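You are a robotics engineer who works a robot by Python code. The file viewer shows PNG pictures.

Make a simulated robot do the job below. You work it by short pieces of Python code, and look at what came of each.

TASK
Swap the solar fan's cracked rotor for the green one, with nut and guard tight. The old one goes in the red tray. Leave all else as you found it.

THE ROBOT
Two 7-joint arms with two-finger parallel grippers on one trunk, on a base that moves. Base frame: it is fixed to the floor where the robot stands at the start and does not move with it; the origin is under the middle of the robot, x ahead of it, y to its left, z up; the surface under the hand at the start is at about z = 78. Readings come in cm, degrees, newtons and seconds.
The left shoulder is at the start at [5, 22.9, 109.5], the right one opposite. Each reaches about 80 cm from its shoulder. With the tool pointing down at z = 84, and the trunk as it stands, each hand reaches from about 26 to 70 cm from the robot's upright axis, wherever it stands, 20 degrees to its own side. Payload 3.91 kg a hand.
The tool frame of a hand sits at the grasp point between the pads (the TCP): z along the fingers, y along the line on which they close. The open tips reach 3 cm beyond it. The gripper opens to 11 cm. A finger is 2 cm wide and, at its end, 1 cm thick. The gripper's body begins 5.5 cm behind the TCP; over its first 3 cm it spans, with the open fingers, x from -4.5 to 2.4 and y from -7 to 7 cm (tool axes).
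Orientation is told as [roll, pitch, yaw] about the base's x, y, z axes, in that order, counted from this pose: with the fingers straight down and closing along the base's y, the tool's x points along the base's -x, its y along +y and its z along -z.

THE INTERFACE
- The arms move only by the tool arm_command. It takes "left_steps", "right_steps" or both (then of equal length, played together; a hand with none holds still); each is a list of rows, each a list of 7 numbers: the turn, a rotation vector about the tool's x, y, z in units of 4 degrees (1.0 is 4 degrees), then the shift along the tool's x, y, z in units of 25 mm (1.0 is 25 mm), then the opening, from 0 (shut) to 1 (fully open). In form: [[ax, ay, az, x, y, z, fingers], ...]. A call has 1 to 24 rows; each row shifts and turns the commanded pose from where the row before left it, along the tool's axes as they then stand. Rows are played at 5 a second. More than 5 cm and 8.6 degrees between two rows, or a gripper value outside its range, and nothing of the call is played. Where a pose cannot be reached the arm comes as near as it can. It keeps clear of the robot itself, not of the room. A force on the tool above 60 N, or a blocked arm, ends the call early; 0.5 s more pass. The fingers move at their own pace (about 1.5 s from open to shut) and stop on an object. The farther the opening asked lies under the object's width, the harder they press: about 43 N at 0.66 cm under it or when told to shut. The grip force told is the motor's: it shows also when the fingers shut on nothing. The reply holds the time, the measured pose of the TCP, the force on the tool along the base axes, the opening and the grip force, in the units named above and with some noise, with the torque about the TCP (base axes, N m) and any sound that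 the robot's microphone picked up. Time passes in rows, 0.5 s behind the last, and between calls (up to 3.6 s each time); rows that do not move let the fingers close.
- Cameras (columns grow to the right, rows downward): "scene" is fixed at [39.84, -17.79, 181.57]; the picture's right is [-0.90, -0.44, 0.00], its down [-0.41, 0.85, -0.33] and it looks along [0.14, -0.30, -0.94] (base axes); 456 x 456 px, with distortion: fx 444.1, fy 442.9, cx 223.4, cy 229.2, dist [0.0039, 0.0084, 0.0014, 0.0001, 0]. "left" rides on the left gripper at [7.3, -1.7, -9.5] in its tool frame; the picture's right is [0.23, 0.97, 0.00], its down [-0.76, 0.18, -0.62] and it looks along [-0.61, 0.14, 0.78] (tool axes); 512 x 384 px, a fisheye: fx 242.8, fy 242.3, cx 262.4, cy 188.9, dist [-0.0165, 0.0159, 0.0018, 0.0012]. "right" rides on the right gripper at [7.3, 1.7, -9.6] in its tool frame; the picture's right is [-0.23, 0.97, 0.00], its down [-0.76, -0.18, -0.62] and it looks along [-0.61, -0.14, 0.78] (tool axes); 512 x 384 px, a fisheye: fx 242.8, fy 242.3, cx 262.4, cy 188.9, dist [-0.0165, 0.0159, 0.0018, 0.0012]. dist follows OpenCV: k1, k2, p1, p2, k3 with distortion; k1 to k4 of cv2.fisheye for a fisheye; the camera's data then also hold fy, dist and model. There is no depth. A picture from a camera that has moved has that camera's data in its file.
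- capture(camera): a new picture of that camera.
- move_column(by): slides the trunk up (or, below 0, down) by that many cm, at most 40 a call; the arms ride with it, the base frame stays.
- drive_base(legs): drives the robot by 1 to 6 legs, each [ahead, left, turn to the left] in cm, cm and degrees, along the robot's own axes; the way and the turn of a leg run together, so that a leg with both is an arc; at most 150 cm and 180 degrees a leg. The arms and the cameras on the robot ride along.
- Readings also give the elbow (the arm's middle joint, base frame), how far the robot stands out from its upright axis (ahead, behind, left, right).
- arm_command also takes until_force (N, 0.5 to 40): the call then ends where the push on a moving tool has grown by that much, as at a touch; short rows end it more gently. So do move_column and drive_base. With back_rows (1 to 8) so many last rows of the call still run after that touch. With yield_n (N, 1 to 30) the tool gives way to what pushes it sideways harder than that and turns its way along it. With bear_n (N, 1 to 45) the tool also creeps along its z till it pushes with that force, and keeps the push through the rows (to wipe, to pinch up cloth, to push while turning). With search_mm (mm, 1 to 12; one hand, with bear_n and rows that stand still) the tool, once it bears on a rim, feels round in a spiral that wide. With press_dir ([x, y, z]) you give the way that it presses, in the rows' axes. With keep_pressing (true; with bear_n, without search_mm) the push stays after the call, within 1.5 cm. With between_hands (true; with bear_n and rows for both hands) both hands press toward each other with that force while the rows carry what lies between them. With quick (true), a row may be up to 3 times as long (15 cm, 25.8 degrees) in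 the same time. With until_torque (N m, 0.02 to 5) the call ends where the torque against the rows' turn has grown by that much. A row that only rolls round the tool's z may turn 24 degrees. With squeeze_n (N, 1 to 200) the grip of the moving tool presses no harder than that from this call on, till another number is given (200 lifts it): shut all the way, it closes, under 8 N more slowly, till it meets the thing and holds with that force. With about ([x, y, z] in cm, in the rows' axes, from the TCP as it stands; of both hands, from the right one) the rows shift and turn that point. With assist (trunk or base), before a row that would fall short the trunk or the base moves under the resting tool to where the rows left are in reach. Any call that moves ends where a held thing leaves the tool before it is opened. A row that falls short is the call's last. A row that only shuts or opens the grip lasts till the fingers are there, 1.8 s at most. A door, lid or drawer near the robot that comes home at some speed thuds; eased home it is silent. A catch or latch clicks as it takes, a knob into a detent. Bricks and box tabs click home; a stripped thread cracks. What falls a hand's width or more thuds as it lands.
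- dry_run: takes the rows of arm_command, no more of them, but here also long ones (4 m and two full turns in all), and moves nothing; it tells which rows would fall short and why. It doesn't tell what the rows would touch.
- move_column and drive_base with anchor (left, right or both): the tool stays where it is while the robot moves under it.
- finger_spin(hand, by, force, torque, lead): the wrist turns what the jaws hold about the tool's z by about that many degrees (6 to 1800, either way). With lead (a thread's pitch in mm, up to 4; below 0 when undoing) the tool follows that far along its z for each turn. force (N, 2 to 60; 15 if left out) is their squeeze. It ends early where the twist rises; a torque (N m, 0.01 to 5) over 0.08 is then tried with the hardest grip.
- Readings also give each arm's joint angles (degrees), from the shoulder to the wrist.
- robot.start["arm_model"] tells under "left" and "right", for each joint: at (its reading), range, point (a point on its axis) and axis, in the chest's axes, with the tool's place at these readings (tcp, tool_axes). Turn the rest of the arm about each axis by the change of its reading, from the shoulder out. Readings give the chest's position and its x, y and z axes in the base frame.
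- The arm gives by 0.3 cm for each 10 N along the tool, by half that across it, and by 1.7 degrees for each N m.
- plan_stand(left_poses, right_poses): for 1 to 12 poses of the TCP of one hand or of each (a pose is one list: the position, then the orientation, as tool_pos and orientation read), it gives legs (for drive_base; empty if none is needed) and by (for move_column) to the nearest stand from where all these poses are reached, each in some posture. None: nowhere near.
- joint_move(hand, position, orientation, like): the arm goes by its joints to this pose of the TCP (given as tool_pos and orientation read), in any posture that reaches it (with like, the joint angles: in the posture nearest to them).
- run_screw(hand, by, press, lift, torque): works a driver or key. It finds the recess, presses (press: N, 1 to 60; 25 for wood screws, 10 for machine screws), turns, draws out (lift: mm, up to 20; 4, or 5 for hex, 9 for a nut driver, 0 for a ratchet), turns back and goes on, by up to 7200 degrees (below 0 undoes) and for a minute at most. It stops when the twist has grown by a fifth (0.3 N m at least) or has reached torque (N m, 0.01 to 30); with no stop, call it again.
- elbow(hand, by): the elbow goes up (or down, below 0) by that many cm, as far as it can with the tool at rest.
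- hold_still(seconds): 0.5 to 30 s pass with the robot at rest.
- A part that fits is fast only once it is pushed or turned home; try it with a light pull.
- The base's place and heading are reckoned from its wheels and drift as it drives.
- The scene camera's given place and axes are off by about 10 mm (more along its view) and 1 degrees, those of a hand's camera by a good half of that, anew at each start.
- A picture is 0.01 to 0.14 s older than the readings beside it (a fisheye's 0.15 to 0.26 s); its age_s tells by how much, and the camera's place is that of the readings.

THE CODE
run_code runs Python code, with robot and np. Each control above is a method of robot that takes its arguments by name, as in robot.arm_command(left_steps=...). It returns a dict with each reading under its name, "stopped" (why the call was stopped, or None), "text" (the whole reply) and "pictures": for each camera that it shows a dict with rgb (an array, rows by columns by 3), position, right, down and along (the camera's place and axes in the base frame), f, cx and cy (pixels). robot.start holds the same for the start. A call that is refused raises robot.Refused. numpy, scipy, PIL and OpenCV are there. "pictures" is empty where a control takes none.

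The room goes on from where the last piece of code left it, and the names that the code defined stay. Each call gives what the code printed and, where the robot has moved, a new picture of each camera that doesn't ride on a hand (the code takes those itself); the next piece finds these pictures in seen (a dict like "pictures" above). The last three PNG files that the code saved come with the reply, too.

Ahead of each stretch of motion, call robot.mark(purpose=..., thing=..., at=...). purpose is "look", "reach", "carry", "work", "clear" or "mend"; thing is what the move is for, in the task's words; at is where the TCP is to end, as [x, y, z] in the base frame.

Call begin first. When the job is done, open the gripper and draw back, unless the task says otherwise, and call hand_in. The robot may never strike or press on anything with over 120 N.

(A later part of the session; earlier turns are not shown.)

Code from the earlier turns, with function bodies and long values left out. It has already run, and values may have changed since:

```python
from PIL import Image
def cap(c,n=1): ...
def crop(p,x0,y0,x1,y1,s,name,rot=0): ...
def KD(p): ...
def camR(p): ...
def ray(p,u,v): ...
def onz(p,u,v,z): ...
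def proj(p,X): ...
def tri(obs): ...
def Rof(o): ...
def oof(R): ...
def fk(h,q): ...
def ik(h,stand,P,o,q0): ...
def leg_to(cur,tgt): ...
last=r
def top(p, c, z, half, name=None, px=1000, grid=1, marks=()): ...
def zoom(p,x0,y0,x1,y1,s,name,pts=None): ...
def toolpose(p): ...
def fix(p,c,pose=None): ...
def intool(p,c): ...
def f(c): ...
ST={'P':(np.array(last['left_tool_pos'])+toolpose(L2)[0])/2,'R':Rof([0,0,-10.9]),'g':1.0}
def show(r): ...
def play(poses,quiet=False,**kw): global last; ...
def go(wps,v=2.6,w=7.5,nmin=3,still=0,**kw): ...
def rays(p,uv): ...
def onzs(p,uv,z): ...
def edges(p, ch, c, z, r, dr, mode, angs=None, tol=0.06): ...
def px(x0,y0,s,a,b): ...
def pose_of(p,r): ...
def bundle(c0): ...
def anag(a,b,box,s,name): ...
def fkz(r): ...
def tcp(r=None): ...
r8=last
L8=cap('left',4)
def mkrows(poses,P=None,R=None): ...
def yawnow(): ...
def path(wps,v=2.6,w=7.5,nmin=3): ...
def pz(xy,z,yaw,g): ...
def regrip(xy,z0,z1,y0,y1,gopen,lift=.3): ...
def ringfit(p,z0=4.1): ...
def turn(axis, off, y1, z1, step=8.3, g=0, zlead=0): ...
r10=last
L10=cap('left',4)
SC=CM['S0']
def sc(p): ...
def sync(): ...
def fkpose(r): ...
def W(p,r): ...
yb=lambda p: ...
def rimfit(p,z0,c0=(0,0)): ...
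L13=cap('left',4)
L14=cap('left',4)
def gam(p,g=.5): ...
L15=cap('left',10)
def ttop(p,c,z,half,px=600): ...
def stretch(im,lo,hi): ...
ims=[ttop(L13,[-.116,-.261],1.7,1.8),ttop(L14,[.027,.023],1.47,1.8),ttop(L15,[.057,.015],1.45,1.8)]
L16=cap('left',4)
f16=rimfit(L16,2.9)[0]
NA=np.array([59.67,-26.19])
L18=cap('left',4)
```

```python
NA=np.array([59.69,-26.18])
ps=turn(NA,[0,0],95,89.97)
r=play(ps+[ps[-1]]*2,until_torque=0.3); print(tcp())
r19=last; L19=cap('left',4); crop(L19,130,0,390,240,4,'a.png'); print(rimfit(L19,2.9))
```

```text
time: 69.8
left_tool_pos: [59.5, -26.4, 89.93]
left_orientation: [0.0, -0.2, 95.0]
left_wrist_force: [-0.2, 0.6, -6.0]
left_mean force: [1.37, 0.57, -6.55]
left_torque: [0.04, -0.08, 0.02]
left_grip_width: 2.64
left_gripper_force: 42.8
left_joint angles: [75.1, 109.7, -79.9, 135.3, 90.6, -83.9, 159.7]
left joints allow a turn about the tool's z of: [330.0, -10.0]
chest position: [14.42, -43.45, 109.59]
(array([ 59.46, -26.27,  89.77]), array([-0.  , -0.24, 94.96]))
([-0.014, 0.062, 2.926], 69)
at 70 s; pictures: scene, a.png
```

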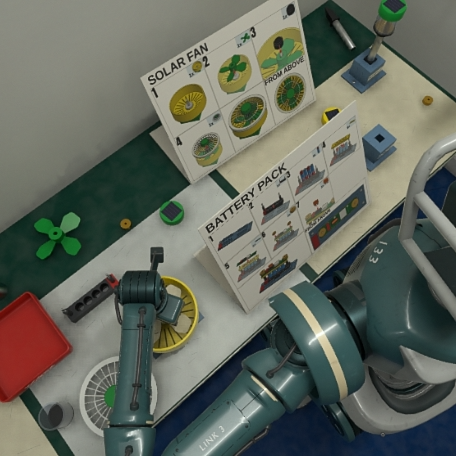

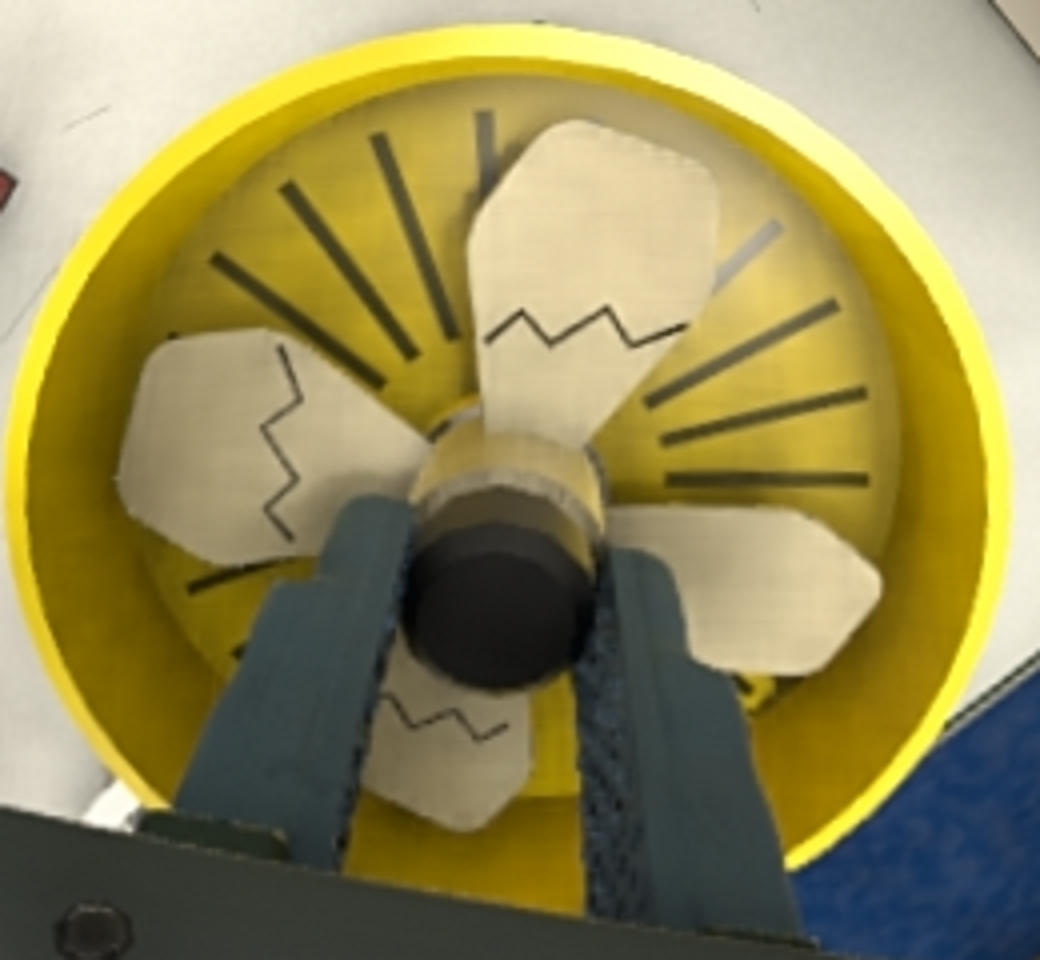

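```python
def stroke(xy,z0,z1,y0,y1,step=18,g=0):
    s=np.sign(y1-y0); n=int(np.ceil((abs(y1-y0)-16)/step))
    return [pz(xy,z0,a,g) for a in np.linspace(y0+8*s,y1-8*s,n+1)]+[pz(xy,z1,y1,g)]
NA=np.array([59.68,-26.2])
r=play(regrip(NA,89.75,89.68,95,-205,.35,lift=0.05)); print(tcp())
L20=cap('left',3); f=rimfit(L20,2.9)[0]; print(f)
if abs(f[0])<.15 and last['left_grip_width']<2.85:
    ps=stroke(NA,89.79,89.96,-205,95)
    r=play(ps+[ps[-1]]*2,until_torque=0.3); print(tcp())
r21=last; L21=cap('left',4); crop(L21,130,0,390,240,4,'a.png'); print(rimfit(L21,3.0))
```

```text
time: 74.8
left_tool_pos: [59.56, -26.3, 89.89]
left_orientation: [-0.3, -0.1, 154.8]
left_wrist_force: [0.4, 3.4, 0.2]
left_mean force: [0.67, 2.11, 0.05]
left_torque: [0.0, 0.0, -0.01]
left_grip_width: 2.64
left_gripper_force: 43.0
left_joint angles: [74.9, 109.6, -79.7, 135.3, 90.5, -84.0, -140.5]
left joints allow a turn about the tool's z of: [30.0, -310.0]
chest position: [14.36, -43.4, 109.66]
(array([ 59.49, -26.27,  89.78]), array([ -0.39,  -0.13, 154.64]))
[-0.068, 0.066, 2.945]
time: 79.1
left_tool_pos: [59.51, -26.33, 90.11]
left_orientation: [-0.4, -0.2, 95.1]
left_wrist_force: [0.0, 3.7, -5.5]
left_mean force: [1.48, 2.11, -5.55]
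left_torque: [0.13, -0.14, -0.02]
left_grip_width: 2.64
left_gripper_force: 43.3
left_joint angles: [76.0, 109.8, -80.4, 135.6, 90.3, -84.3, 160.1]
left joints allow a turn about the tool's z of: [330.0, -10.0]
chest position: [14.39, -43.4, 109.69]
(array([ 59.42, -26.26,  89.87]), array([-0.33, -0.31, 95.17]))
([-0.085, 0.071, 3.023], 89)
at 79 s; pictures: scene, a.png
```

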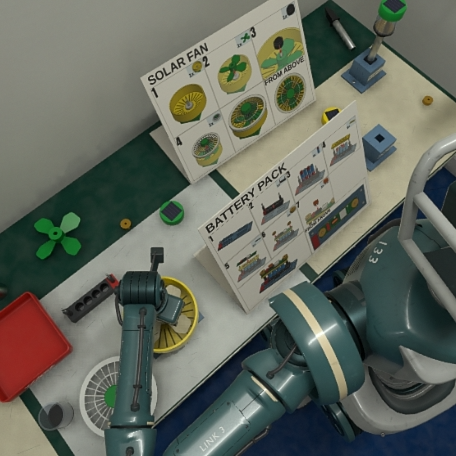

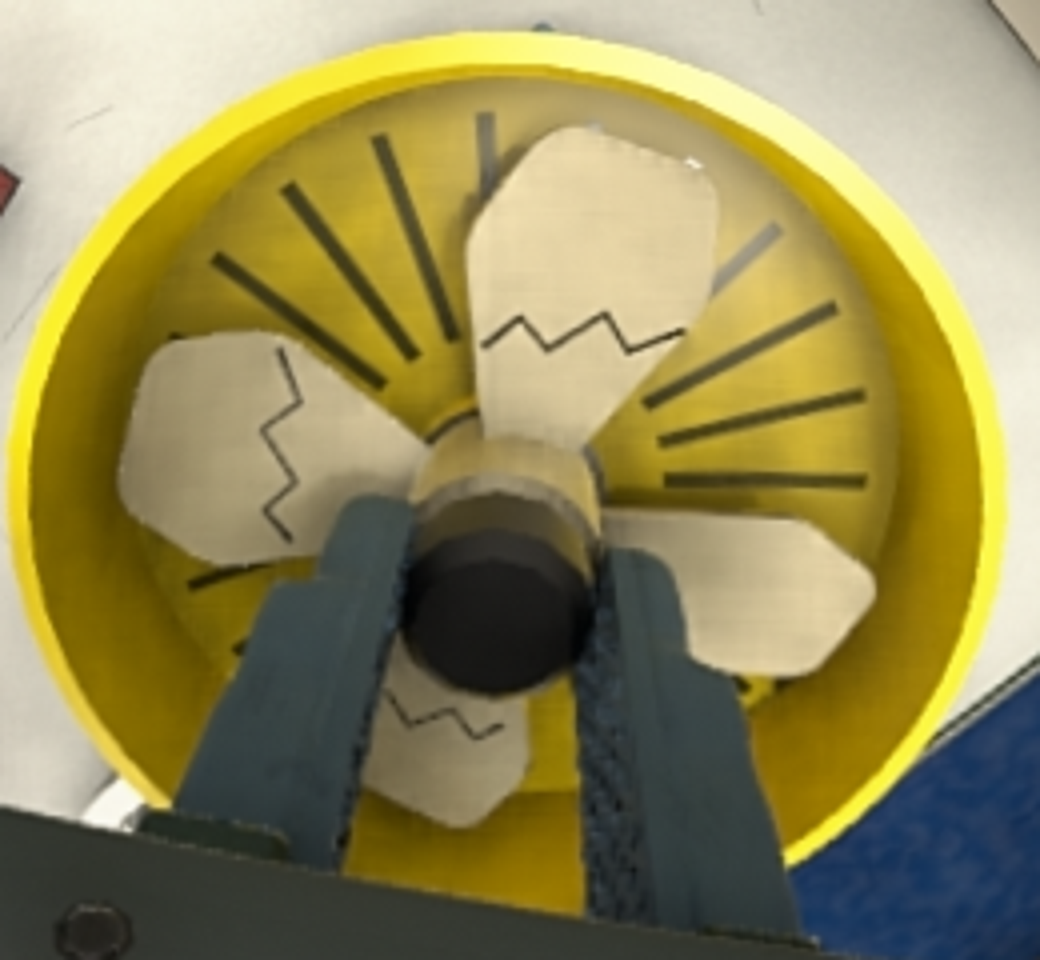

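```python
NA=np.array([59.69,-26.18])
r=play(regrip(NA,89.78,89.62,95,-205,.35,lift=0.0),quiet=True); print(tcp(),last['left_wrist_force'],last['left_grip_width'])
L22=cap('left',3); f=rimfit(L22,2.9)[0]; print(f)
if abs(f[0])<.15 and last['left_grip_width']<2.85:
    ps=stroke(NA,89.73,89.92,-205,95)
    r=play(ps+[ps[-1]]*2,until_torque=0.3); print(tcp())
r23=last; L23=cap('left',4); crop(L23,130,0,390,240,4,'a.png'); print(rimfit(L23,3.0))
```

```text
(array([ 59.46, -26.23,  89.85]), array([ -0.32,  -0.  , 154.68])) [2.0, 2.4, 1.0] 2.64
[-0.019, 0.071, 3.025]
time: 88.1
left_tool_pos: [59.49, -26.15, 90.07]
left_orientation: [-0.1, -0.2, 94.9]
left_wrist_force: [1.5, 2.8, -2.4]
left_mean force: [1.09, 3.49, -2.43]
left_torque: [0.06, -0.21, -0.05]
left_grip_width: 2.64
left_gripper_force: 44.1
left_joint angles: [76.3, 109.7, -80.7, 135.3, 90.4, -84.4, 159.6]
left joints allow a turn about the tool's z of: [330.0, -10.0]
chest position: [14.41, -43.34, 109.69]
(array([ 59.5 , -26.23,  89.83]), array([-0.16, -0.28, 94.91]))
([-0.047, 0.057, 3.089], 84)
at 88 s; pictures: scene, a.png
```

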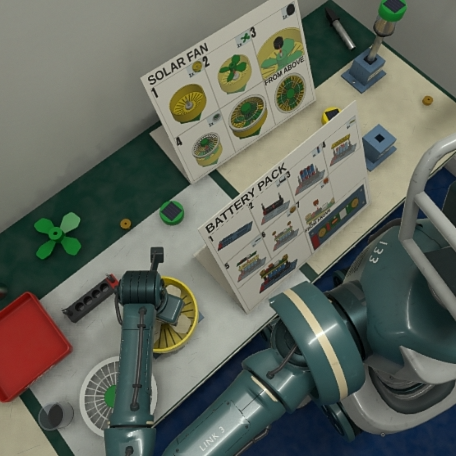

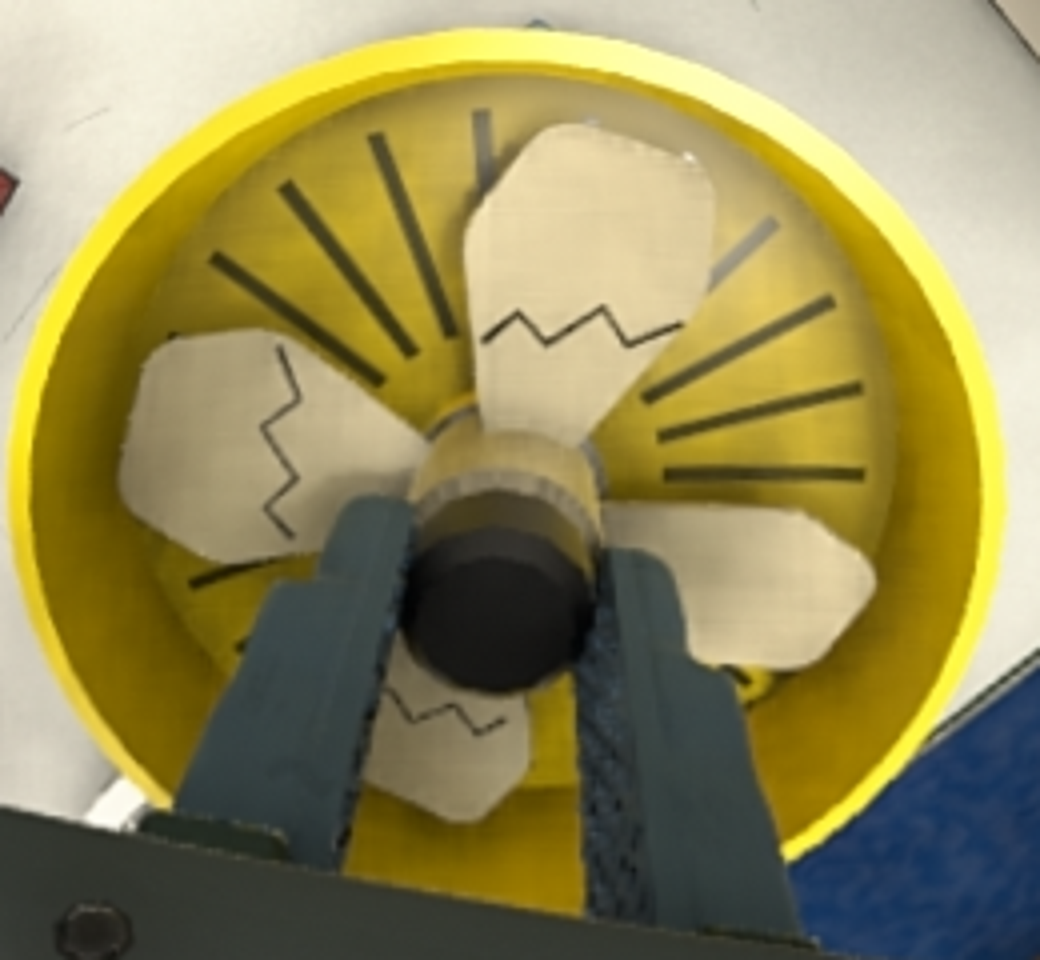

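```python
NA=np.array([59.72,-26.12])
r=play(regrip(NA,89.82,89.72,95,-205,.35,lift=0.0),quiet=True); print(tcp(),last['left_wrist_force'],last['left_grip_width'])
L24=cap('left',3); f=rimfit(L24,3.1)[0]; print(f)
if abs(f[0])<.15 and last['left_grip_width']<2.85:
    ps=stroke(NA,89.85,90.08,-205,95)
    r=play(ps+[ps[-1]]*2,until_torque=0.3); print(tcp())
r25=last; L25=cap('left',4); crop(L25,130,0,390,240,4,'a.png'); print(rimfit(L25,3.2))
```

```text
(array([ 59.48, -26.21,  89.82]), array([ -0.03,  -0.11, 154.87])) [1.5, 2.4, 0.9] 2.64
[-0.076, 0.051, 3.059]
time: 97.0
left_tool_pos: [59.54, -26.17, 90.02]
left_orientation: [-0.1, -0.2, 94.7]
left_wrist_force: [0.4, 1.3, -5.2]
left_mean force: [1.42, 0.74, -4.89]
left_torque: [0.04, -0.06, 0.01]
left_grip_width: 2.64
left_gripper_force: 43.2
left_joint angles: [75.4, 109.9, -79.6, 135.4, 90.9, -84.3, 159.4]
left joints allow a turn about the tool's z of: [330.0, -10.0]
chest position: [14.38, -43.41, 109.53]
(array([ 59.44, -26.23,  90.01]), array([-0.1 , -0.21, 94.76]))
([-0.09, 0.047, 3.137], 90)
at 97 s; pictures: scene, a.png
```

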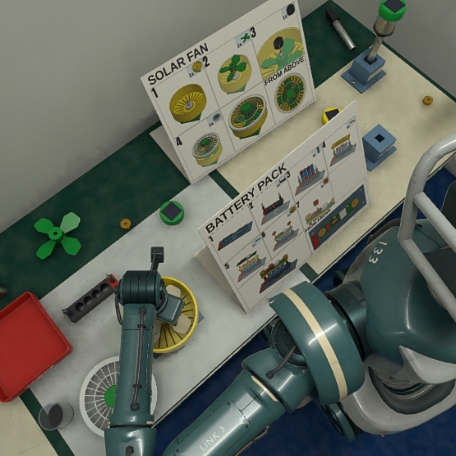

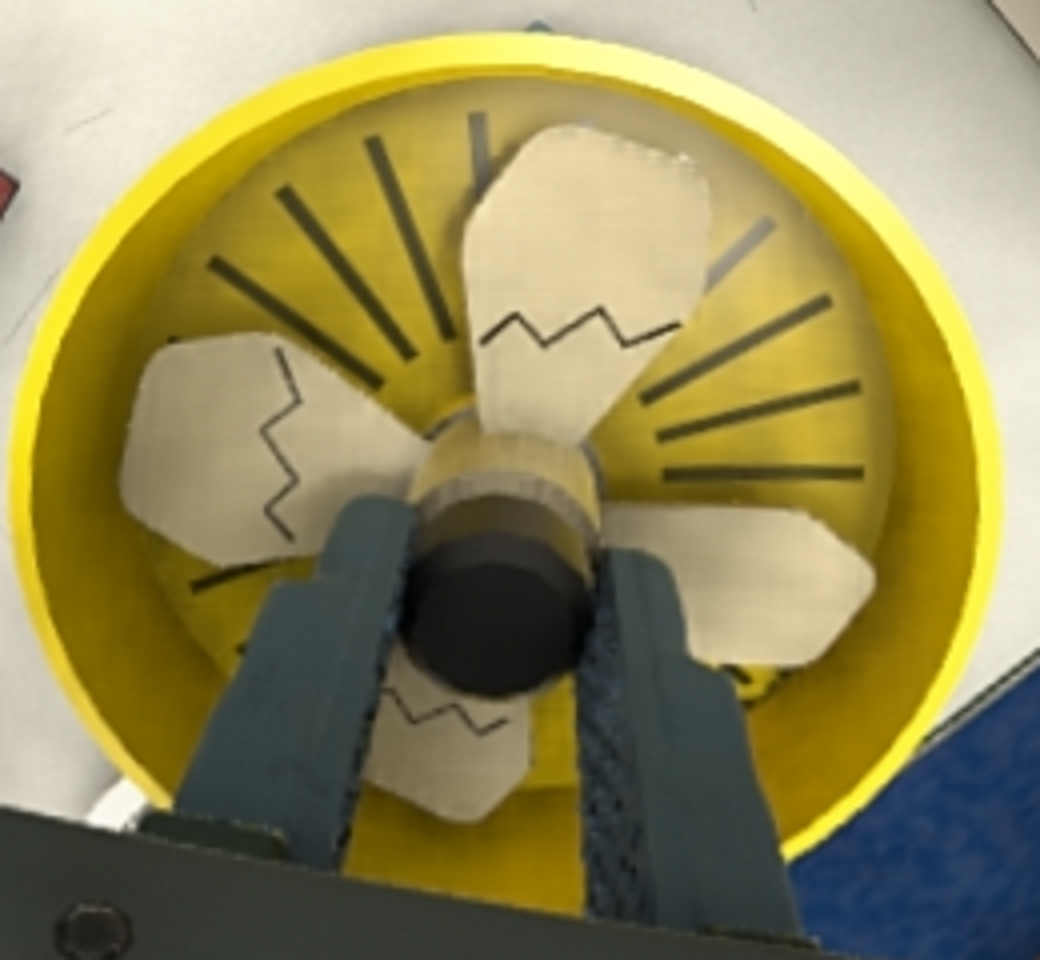

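```python
total=1180; zz=89.9
for k in range(3):
    r=play(regrip(NA,zz+.02,zz-.08,95,-205,.35,lift=0.0),quiet=True); print('grip',tcp(),last['left_wrist_force'],last['left_grip_width'])
    f=rimfit(cap('left',3),3.2)[0]; print(f)
    if not(abs(f[0])<.17 and 2.5<last['left_grip_width']<2.85): break
    ps=stroke(NA,zz+.05,zz+.28,-205,95,step=22)
    r=play(ps+[ps[-1]]*2,until_torque=0.3,quiet=True); total+=300; zz+=.083
    print(total,tcp(),r['stopped'],r['left_mean force'],r['left_torque'],rimfit(cap('left',3),3.3), [l for l in r['text'].split('\n') if 'sound' in l or 'heard' in l])
    if r['stopped'] or r['left_mean force'][2]>-1.5: break
r26=last; L26=cap('left',4); crop(L26,130,0,390,240,4,'a.png')
```

```text
grip (array([ 59.56, -26.24,  90.  ]), array([ -0.18,   0.06, 154.97])) [0.8, 1.3, 0.9] 2.64
[-0.071, 0.062, 3.127]
1480 (array([ 59.49, -26.24,  90.36]), array([-0.09, -0.12, 94.73])) None [0.52, -0.24, 0.36] [0.03, 0.02, 0.0] ([-0.098, -0.005, 3.502], 86) []
at 105 s; pictures: scene, a.png
```

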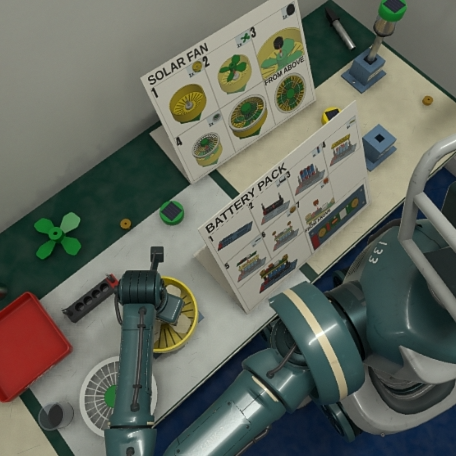

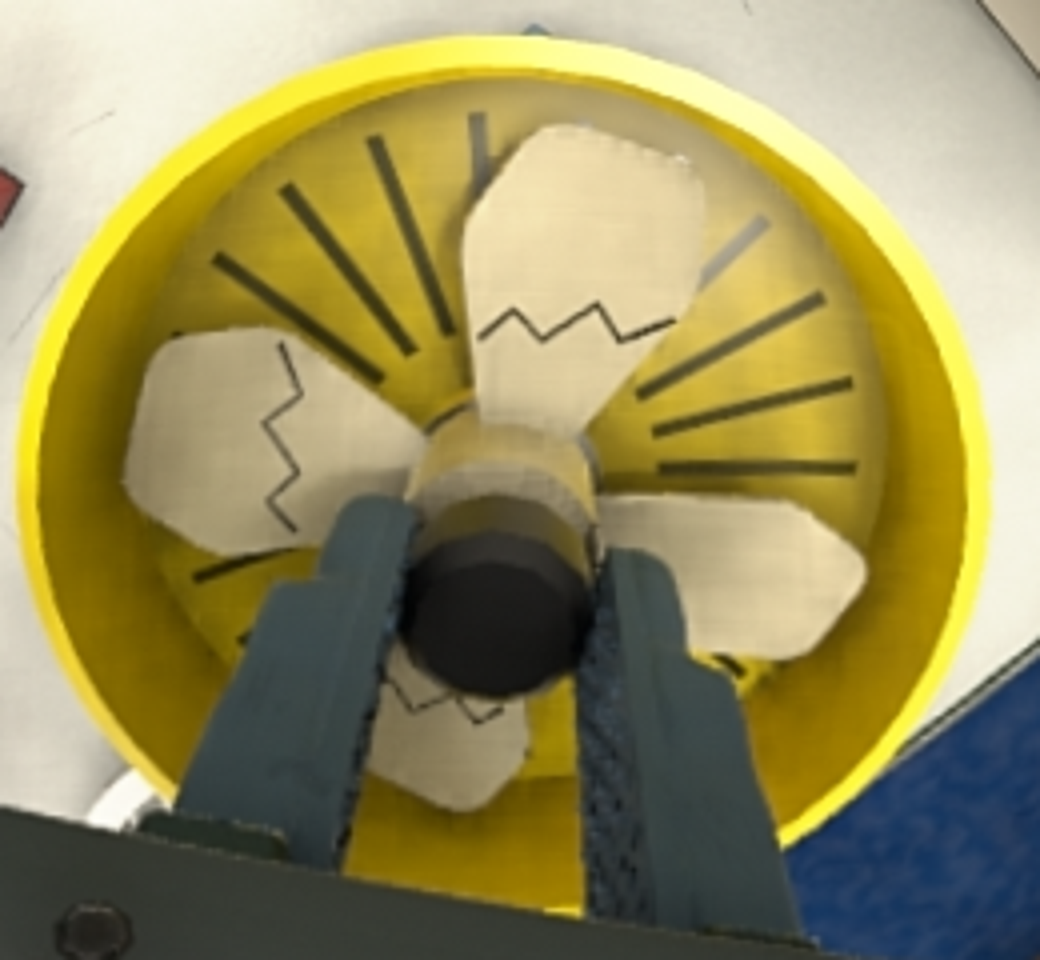

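```python
NP=np.array([70.3,-17.7])
robot.mark(purpose='carry',thing='nut',at=[*NP,81.4])
r=go([[*NA,91.8,95,0]],v=.6,until_force=4,quiet=True); print(tcp(),r['stopped'],r['left_wrist_force'])
L27=cap('left',4); r27=last
if not r['stopped']:
    go([[60.6,-25.5,93.3,88,0],[67.5,-19.8,93,55,0],[*NP,89.5,40,0],[*NP,82.6,38,0]],v=2.4,quiet=True); print(tcp(),last['stopped'])
    r=go([[*NP,80.8,38,0]],v=.2,until_force=2); print(tcp())
r28=last; L28=cap('left',4); crop(L28,0,0,512,384,2.5,'a.png')
S28=cap('scene',8); crop(S28,105,260,215,370,10,'b.png')
```

```text
(array([ 59.46, -26.26,  92.07]), array([-0.13, -0.08, 94.64])) None [0.8, -0.4, -0.2]
(array([ 70.  , -17.84,  82.73]), array([ 0.09, -0.25, 38.01])) None
time: 111.9
left_tool_pos: [70.04, -17.92, 81.12]
left_orientation: [0.0, -0.4, 37.9]
left_wrist_force: [0.6, 1.1, 1.0]
left_torque: [-0.01, 0.04, 0.0]
left_grip_width: 2.64
left_gripper_force: 43.5
left_joint angles: [71.4, 104.3, -93.3, 105.9, 88.2, -68.2, 78.5]
left joints allow a turn about the tool's z of: [250.0, -90.0]
chest position: [14.44, -43.32, 109.53]
(array([ 70.05, -17.91,  81.04]), array([ 0.03, -0.31, 37.9 ]))
at 112 s; pictures: scene, a.png, b.png
```

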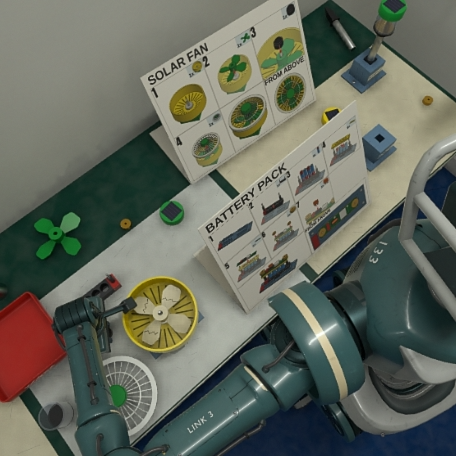

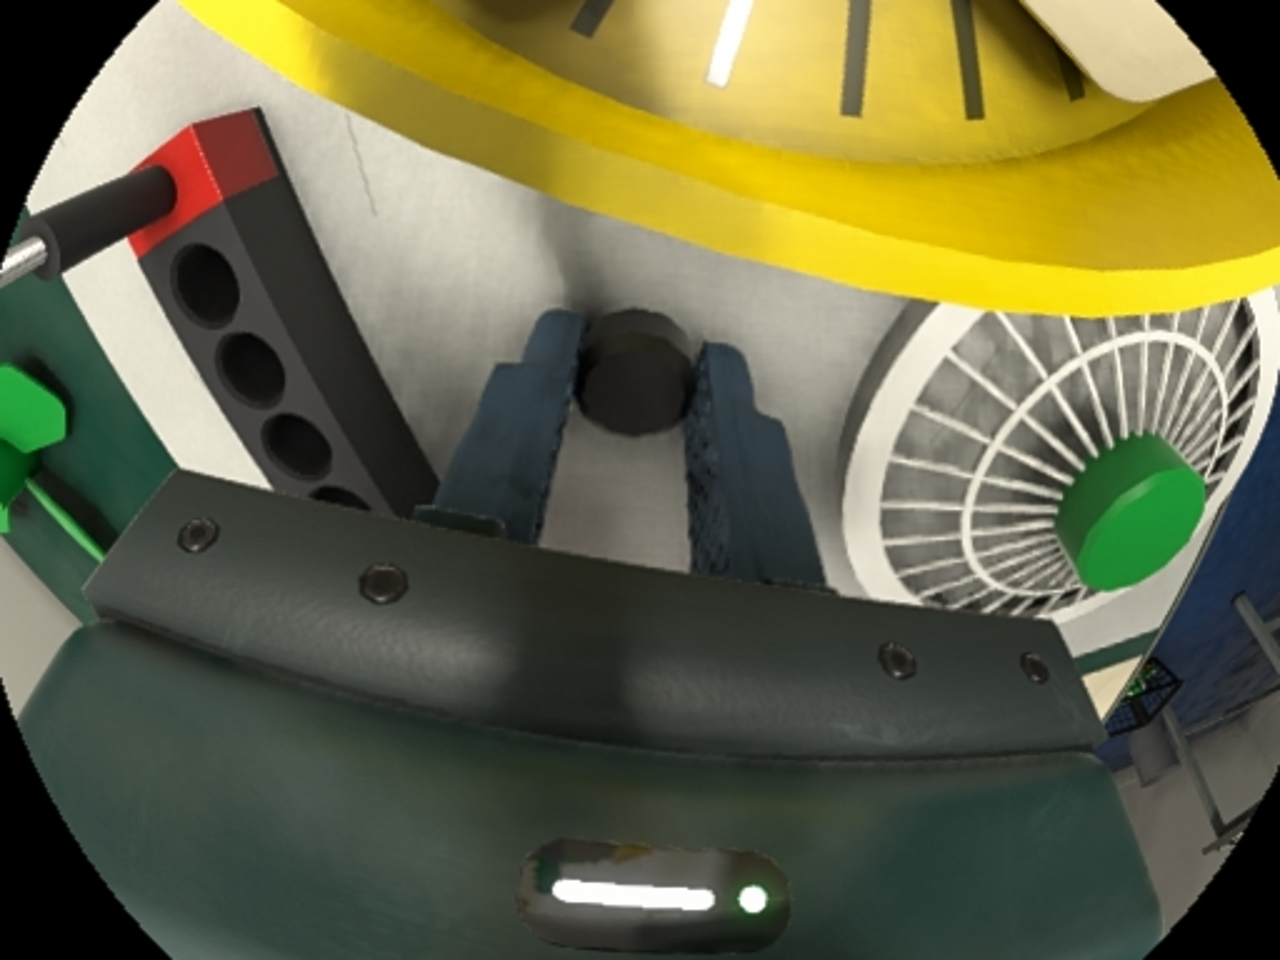

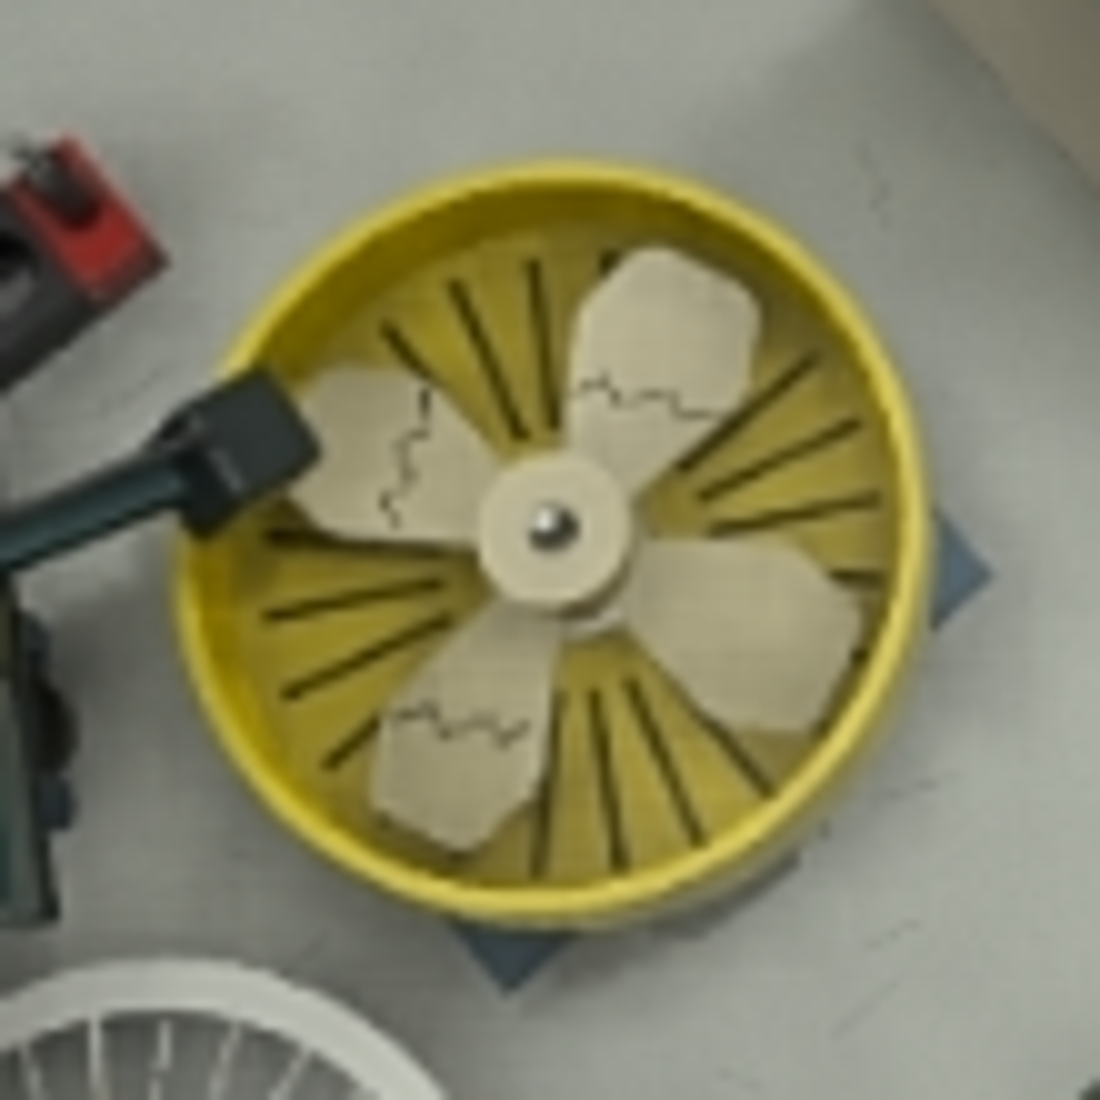

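```python
OFF=np.zeros(3); ST['P']=tcp()[0]
NP=ST['P'][:2].copy(); z=ST['P'][2]
r=play([pz(NP,z-.08,38,0)]*3,until_force=2.5); print(tcp())
Fz=r.get('left_mean force',r['left_wrist_force'])[2]
if Fz>1.0:
    NZ=tcp()[0][2]
    robot.mark(purpose='clear',thing='nut',at=[*NP,89])
    play([(ST['P'],ST['R'],.37)],quiet=True)
    L29=cap('left',4); r29=last
    FA=np.array([59.51,-26.23])
    robot.mark(purpose='reach',thing='cracked rotor',at=[*FA,87.8])
    go([[*NP,88.5,38,.38],[67.5,-19.9,92.3,40,.39],[61.5,-24.7,92.3,44.5,.4],[*FA,90.8,45.5,.4]],v=2.4); print(tcp())
    r30=last; L30=cap('left',6); crop(L30,0,0,512,384,2.5,'a.png'); print(rimfit(L30,4.0))
    Image.fromarray(ttop(L30,[0,0],4.5,2.5,900)).save('b.png'); crop(L29,130,0,390,240,3,'c.png')
```

```text
time: 112.7
left_tool_pos: [70.04, -17.91, 81.12]
left_orientation: [-0.1, -0.4, 37.9]
left_wrist_force: [0.4, 0.4, 2.7]
left_mean force: [0.09, 0.17, 2.43]
left_torque: [0.0, 0.02, 0.0]
left_grip_width: 2.64
left_gripper_force: 43.0
left_joint angles: [71.4, 104.3, -93.3, 105.8, 88.3, -68.2, 78.5]
left joints allow a turn about the tool's z of: [250.0, -90.0]
chest position: [14.43, -43.32, 109.53]
(array([ 70.07, -17.88,  81.04]), array([ 0.02, -0.25, 38.03]))
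time: 116.1
left_tool_pos: [59.44, -26.14, 90.73]
left_orientation: [0.0, -0.2, 45.4]
left_wrist_force: [-0.5, 0.8, 0.4]
left_torque: [-0.01, -0.02, -0.02]
left_grip_width: 4.43
left_gripper_force: 0.1
left_joint angles: [77.4, 110.1, -79.3, 135.4, 92.0, -86.2, 109.8]
left joints allow a turn about the tool's z of: [280.0, -60.0]
chest position: [14.39, -43.42, 109.51]
(array([ 59.45, -26.17,  90.83]), array([ 0.  , -0.21, 45.43]))
([0.183, -0.026, 4.121], 92)
at 116 s; pictures: scene, a.png, b.png, c.png
```

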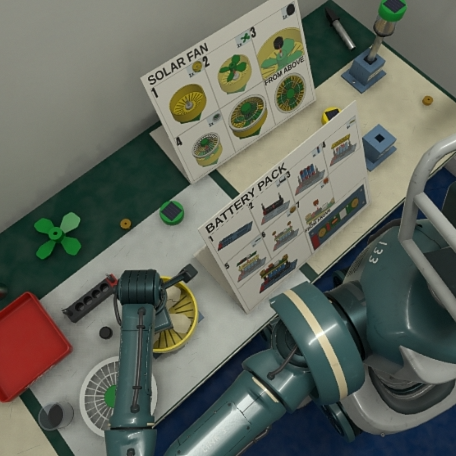

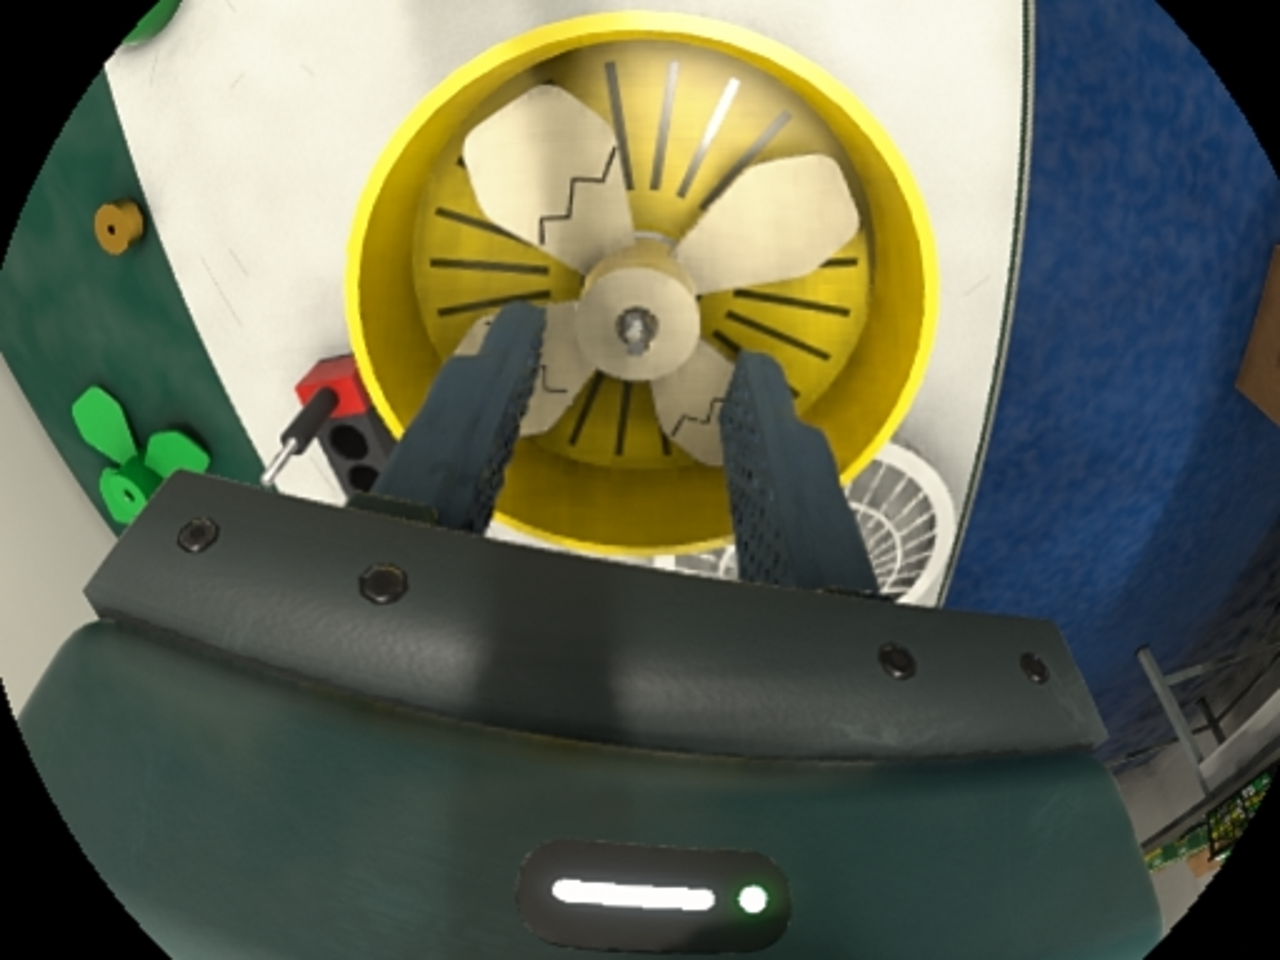

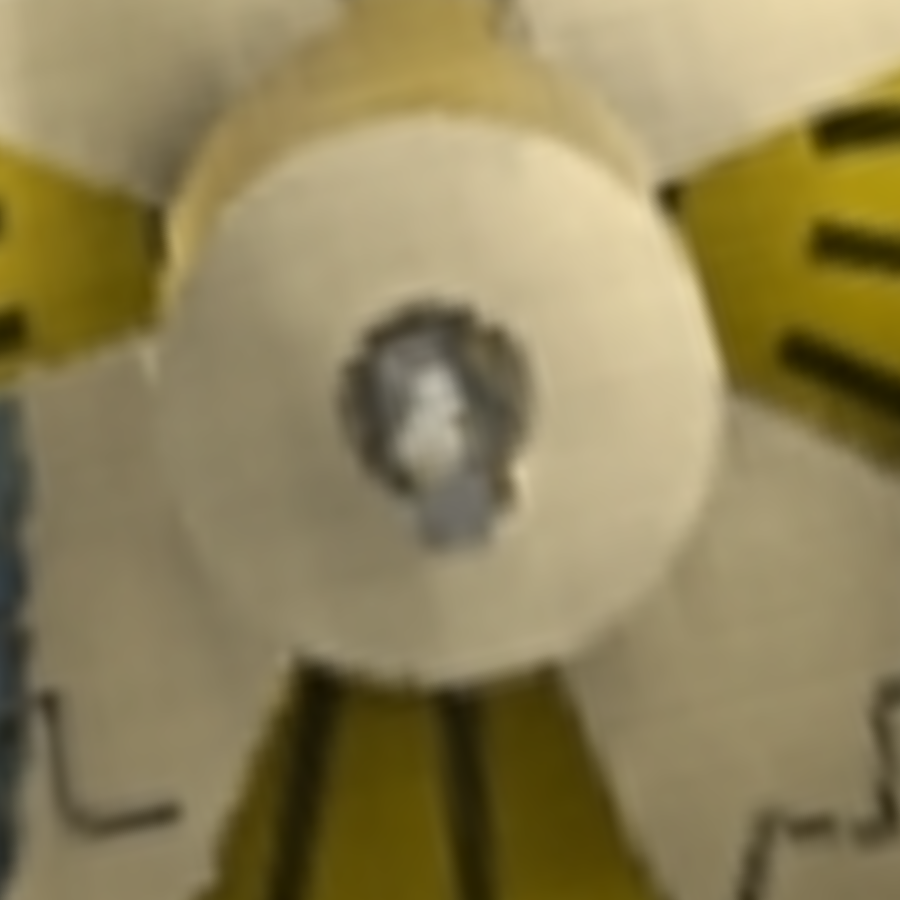

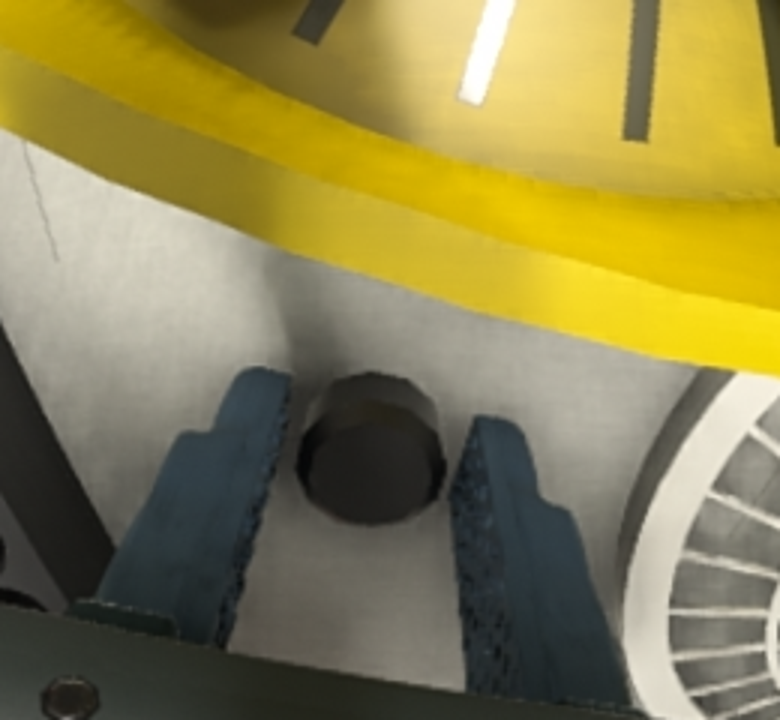

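```python
RA=FA+[-.06,-.07]
r=go([[*RA,87.8,45.5,.38]],v=1.2,until_force=5,quiet=True); print(tcp(),r['stopped'])
if not r['stopped']:
    play([pz(RA,87.8,45.5,0)]*2,squeeze_n=30); print(tcp())
    r31=last; L31=cap('left',6); print(rimfit(L31,1.1)); crop(L31,130,0,390,240,4,'a.png')
    robot.mark(purpose='carry',thing='cracked rotor',at=[85,-6,83])
    r=go([[*RA,93.3,45.5,0]],v=.8,until_force=4); print(tcp())
    r32=last; L32=cap('left',6); print(rimfit(L32,6.6)); crop(L32,0,0,512,384,2.5,'b.png')
# tray corners
print(tri([(W(L10,r10),1000/2.5,437/2.5),(SC,72,349),(W(L8,r8),314/2.5,457/2.5)]))
top(W(L10,r10),[86,-5],80.8,14,'c.png',grid=2)
```

```text
(array([ 59.41, -26.21,  88.15]), array([ 0.05, -0.09, 45.3 ])) stopped in row 4 (left hand): the force on the tool changed by as much as was asked; the commanded pose now lies on the row's line, as far along as the tool got
(array([ 74.75, -11.3 ,  78.46]), [0.7, 0.68, 0.03])
at 118 s; pictures: scene, c.png
```

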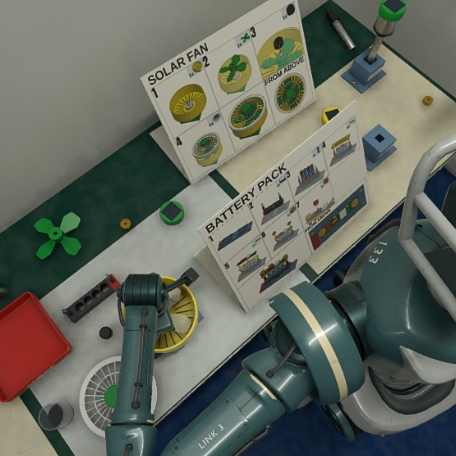

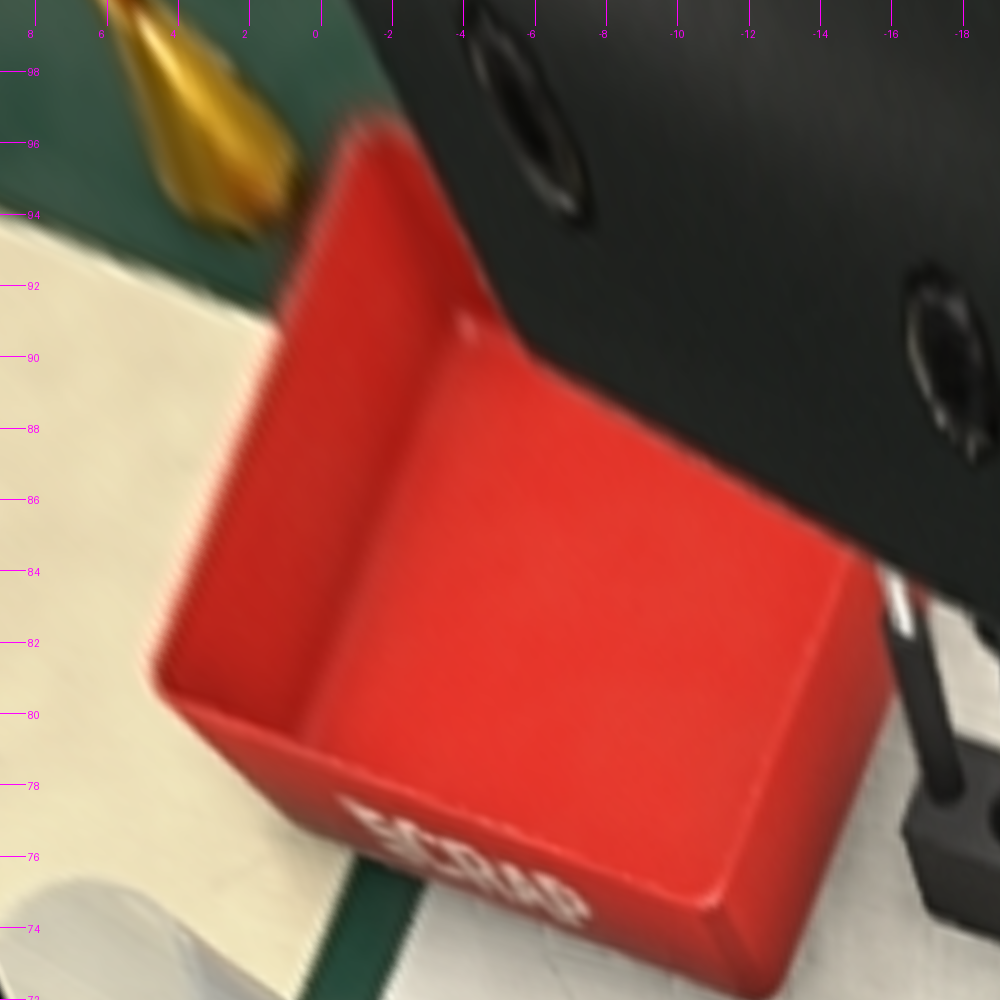

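```python
RA=ST['P'][:2].copy(); ST['R']=Rof([0,0,45.5])
play([pz(RA,88.28,45.5,.33),pz(RA,88.28,45.5,0),pz(RA,88.28,45.5,0)],squeeze_n=30); print(tcp())
r31=last; L31=cap('left',6); print(rimfit(L31,1.55)); crop(L31,130,0,390,240,4,'a.png')
if 2.85<last['left_grip_width']<3.3:
    robot.mark(purpose='carry',thing='cracked rotor',at=[84.5,-7.2,83])
    r=go([[*RA,93.8,45.5,0]],v=.8,until_force=4); print(tcp())
    r32=last; L32=cap('left',6); print(rimfit(L32,7.1)); crop(L32,0,0,512,384,2.5,'b.png')
ims=[top(q,[84.5,-7.2],81.5,13,px=600) for q in (W(L10,r10),SC,W(L8,r8))]
Image.fromarray(np.hstack(ims)).save('c.png')
```

```text
time: 119.1
left_tool_pos: [59.38, -26.22, 88.19]
left_orientation: [0.0, -0.1, 45.4]
left_wrist_force: [-0.4, -0.2, -0.5]
left_mean force: [0.42, -0.01, 0.47]
left_torque: [0.02, 0.0, 0.0]
left_grip_width: 3.02
left_gripper_force: 27.0
left_joint angles: [74.5, 109.5, -82.9, 135.2, 88.1, -81.1, 110.3]
left joints allow a turn about the tool's z of: [280.0, -60.0]
chest position: [14.4, -43.42, 109.51]
(array([ 59.45, -26.22,  88.27]), array([-0.  , -0.16, 45.39]))
([-0.133, 0.019, 1.37], 79)
time: 121.9
left_tool_pos: [59.43, -26.24, 94.01]
left_orientation: [0.0, -0.1, 45.4]
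left_wrist_force: [0.1, 0.0, -0.2]
left_torque: [0.02, -0.01, -0.01]
left_grip_width: 3.02
left_gripper_force: 27.1
left_joint angles: [78.0, 110.0, -72.6, 135.0, 97.0, -91.4, 109.8]
left joints allow a turn about the tool's z of: [280.0, -60.0]
chest position: [14.39, -43.42, 109.51]
(array([ 59.45, -26.29,  93.9 ]), array([-0.08, -0.17, 45.37]))
([-0.165, 0.036, 6.88], 97)
at 122 s; pictures: scene, a.png, b.png, c.png
```

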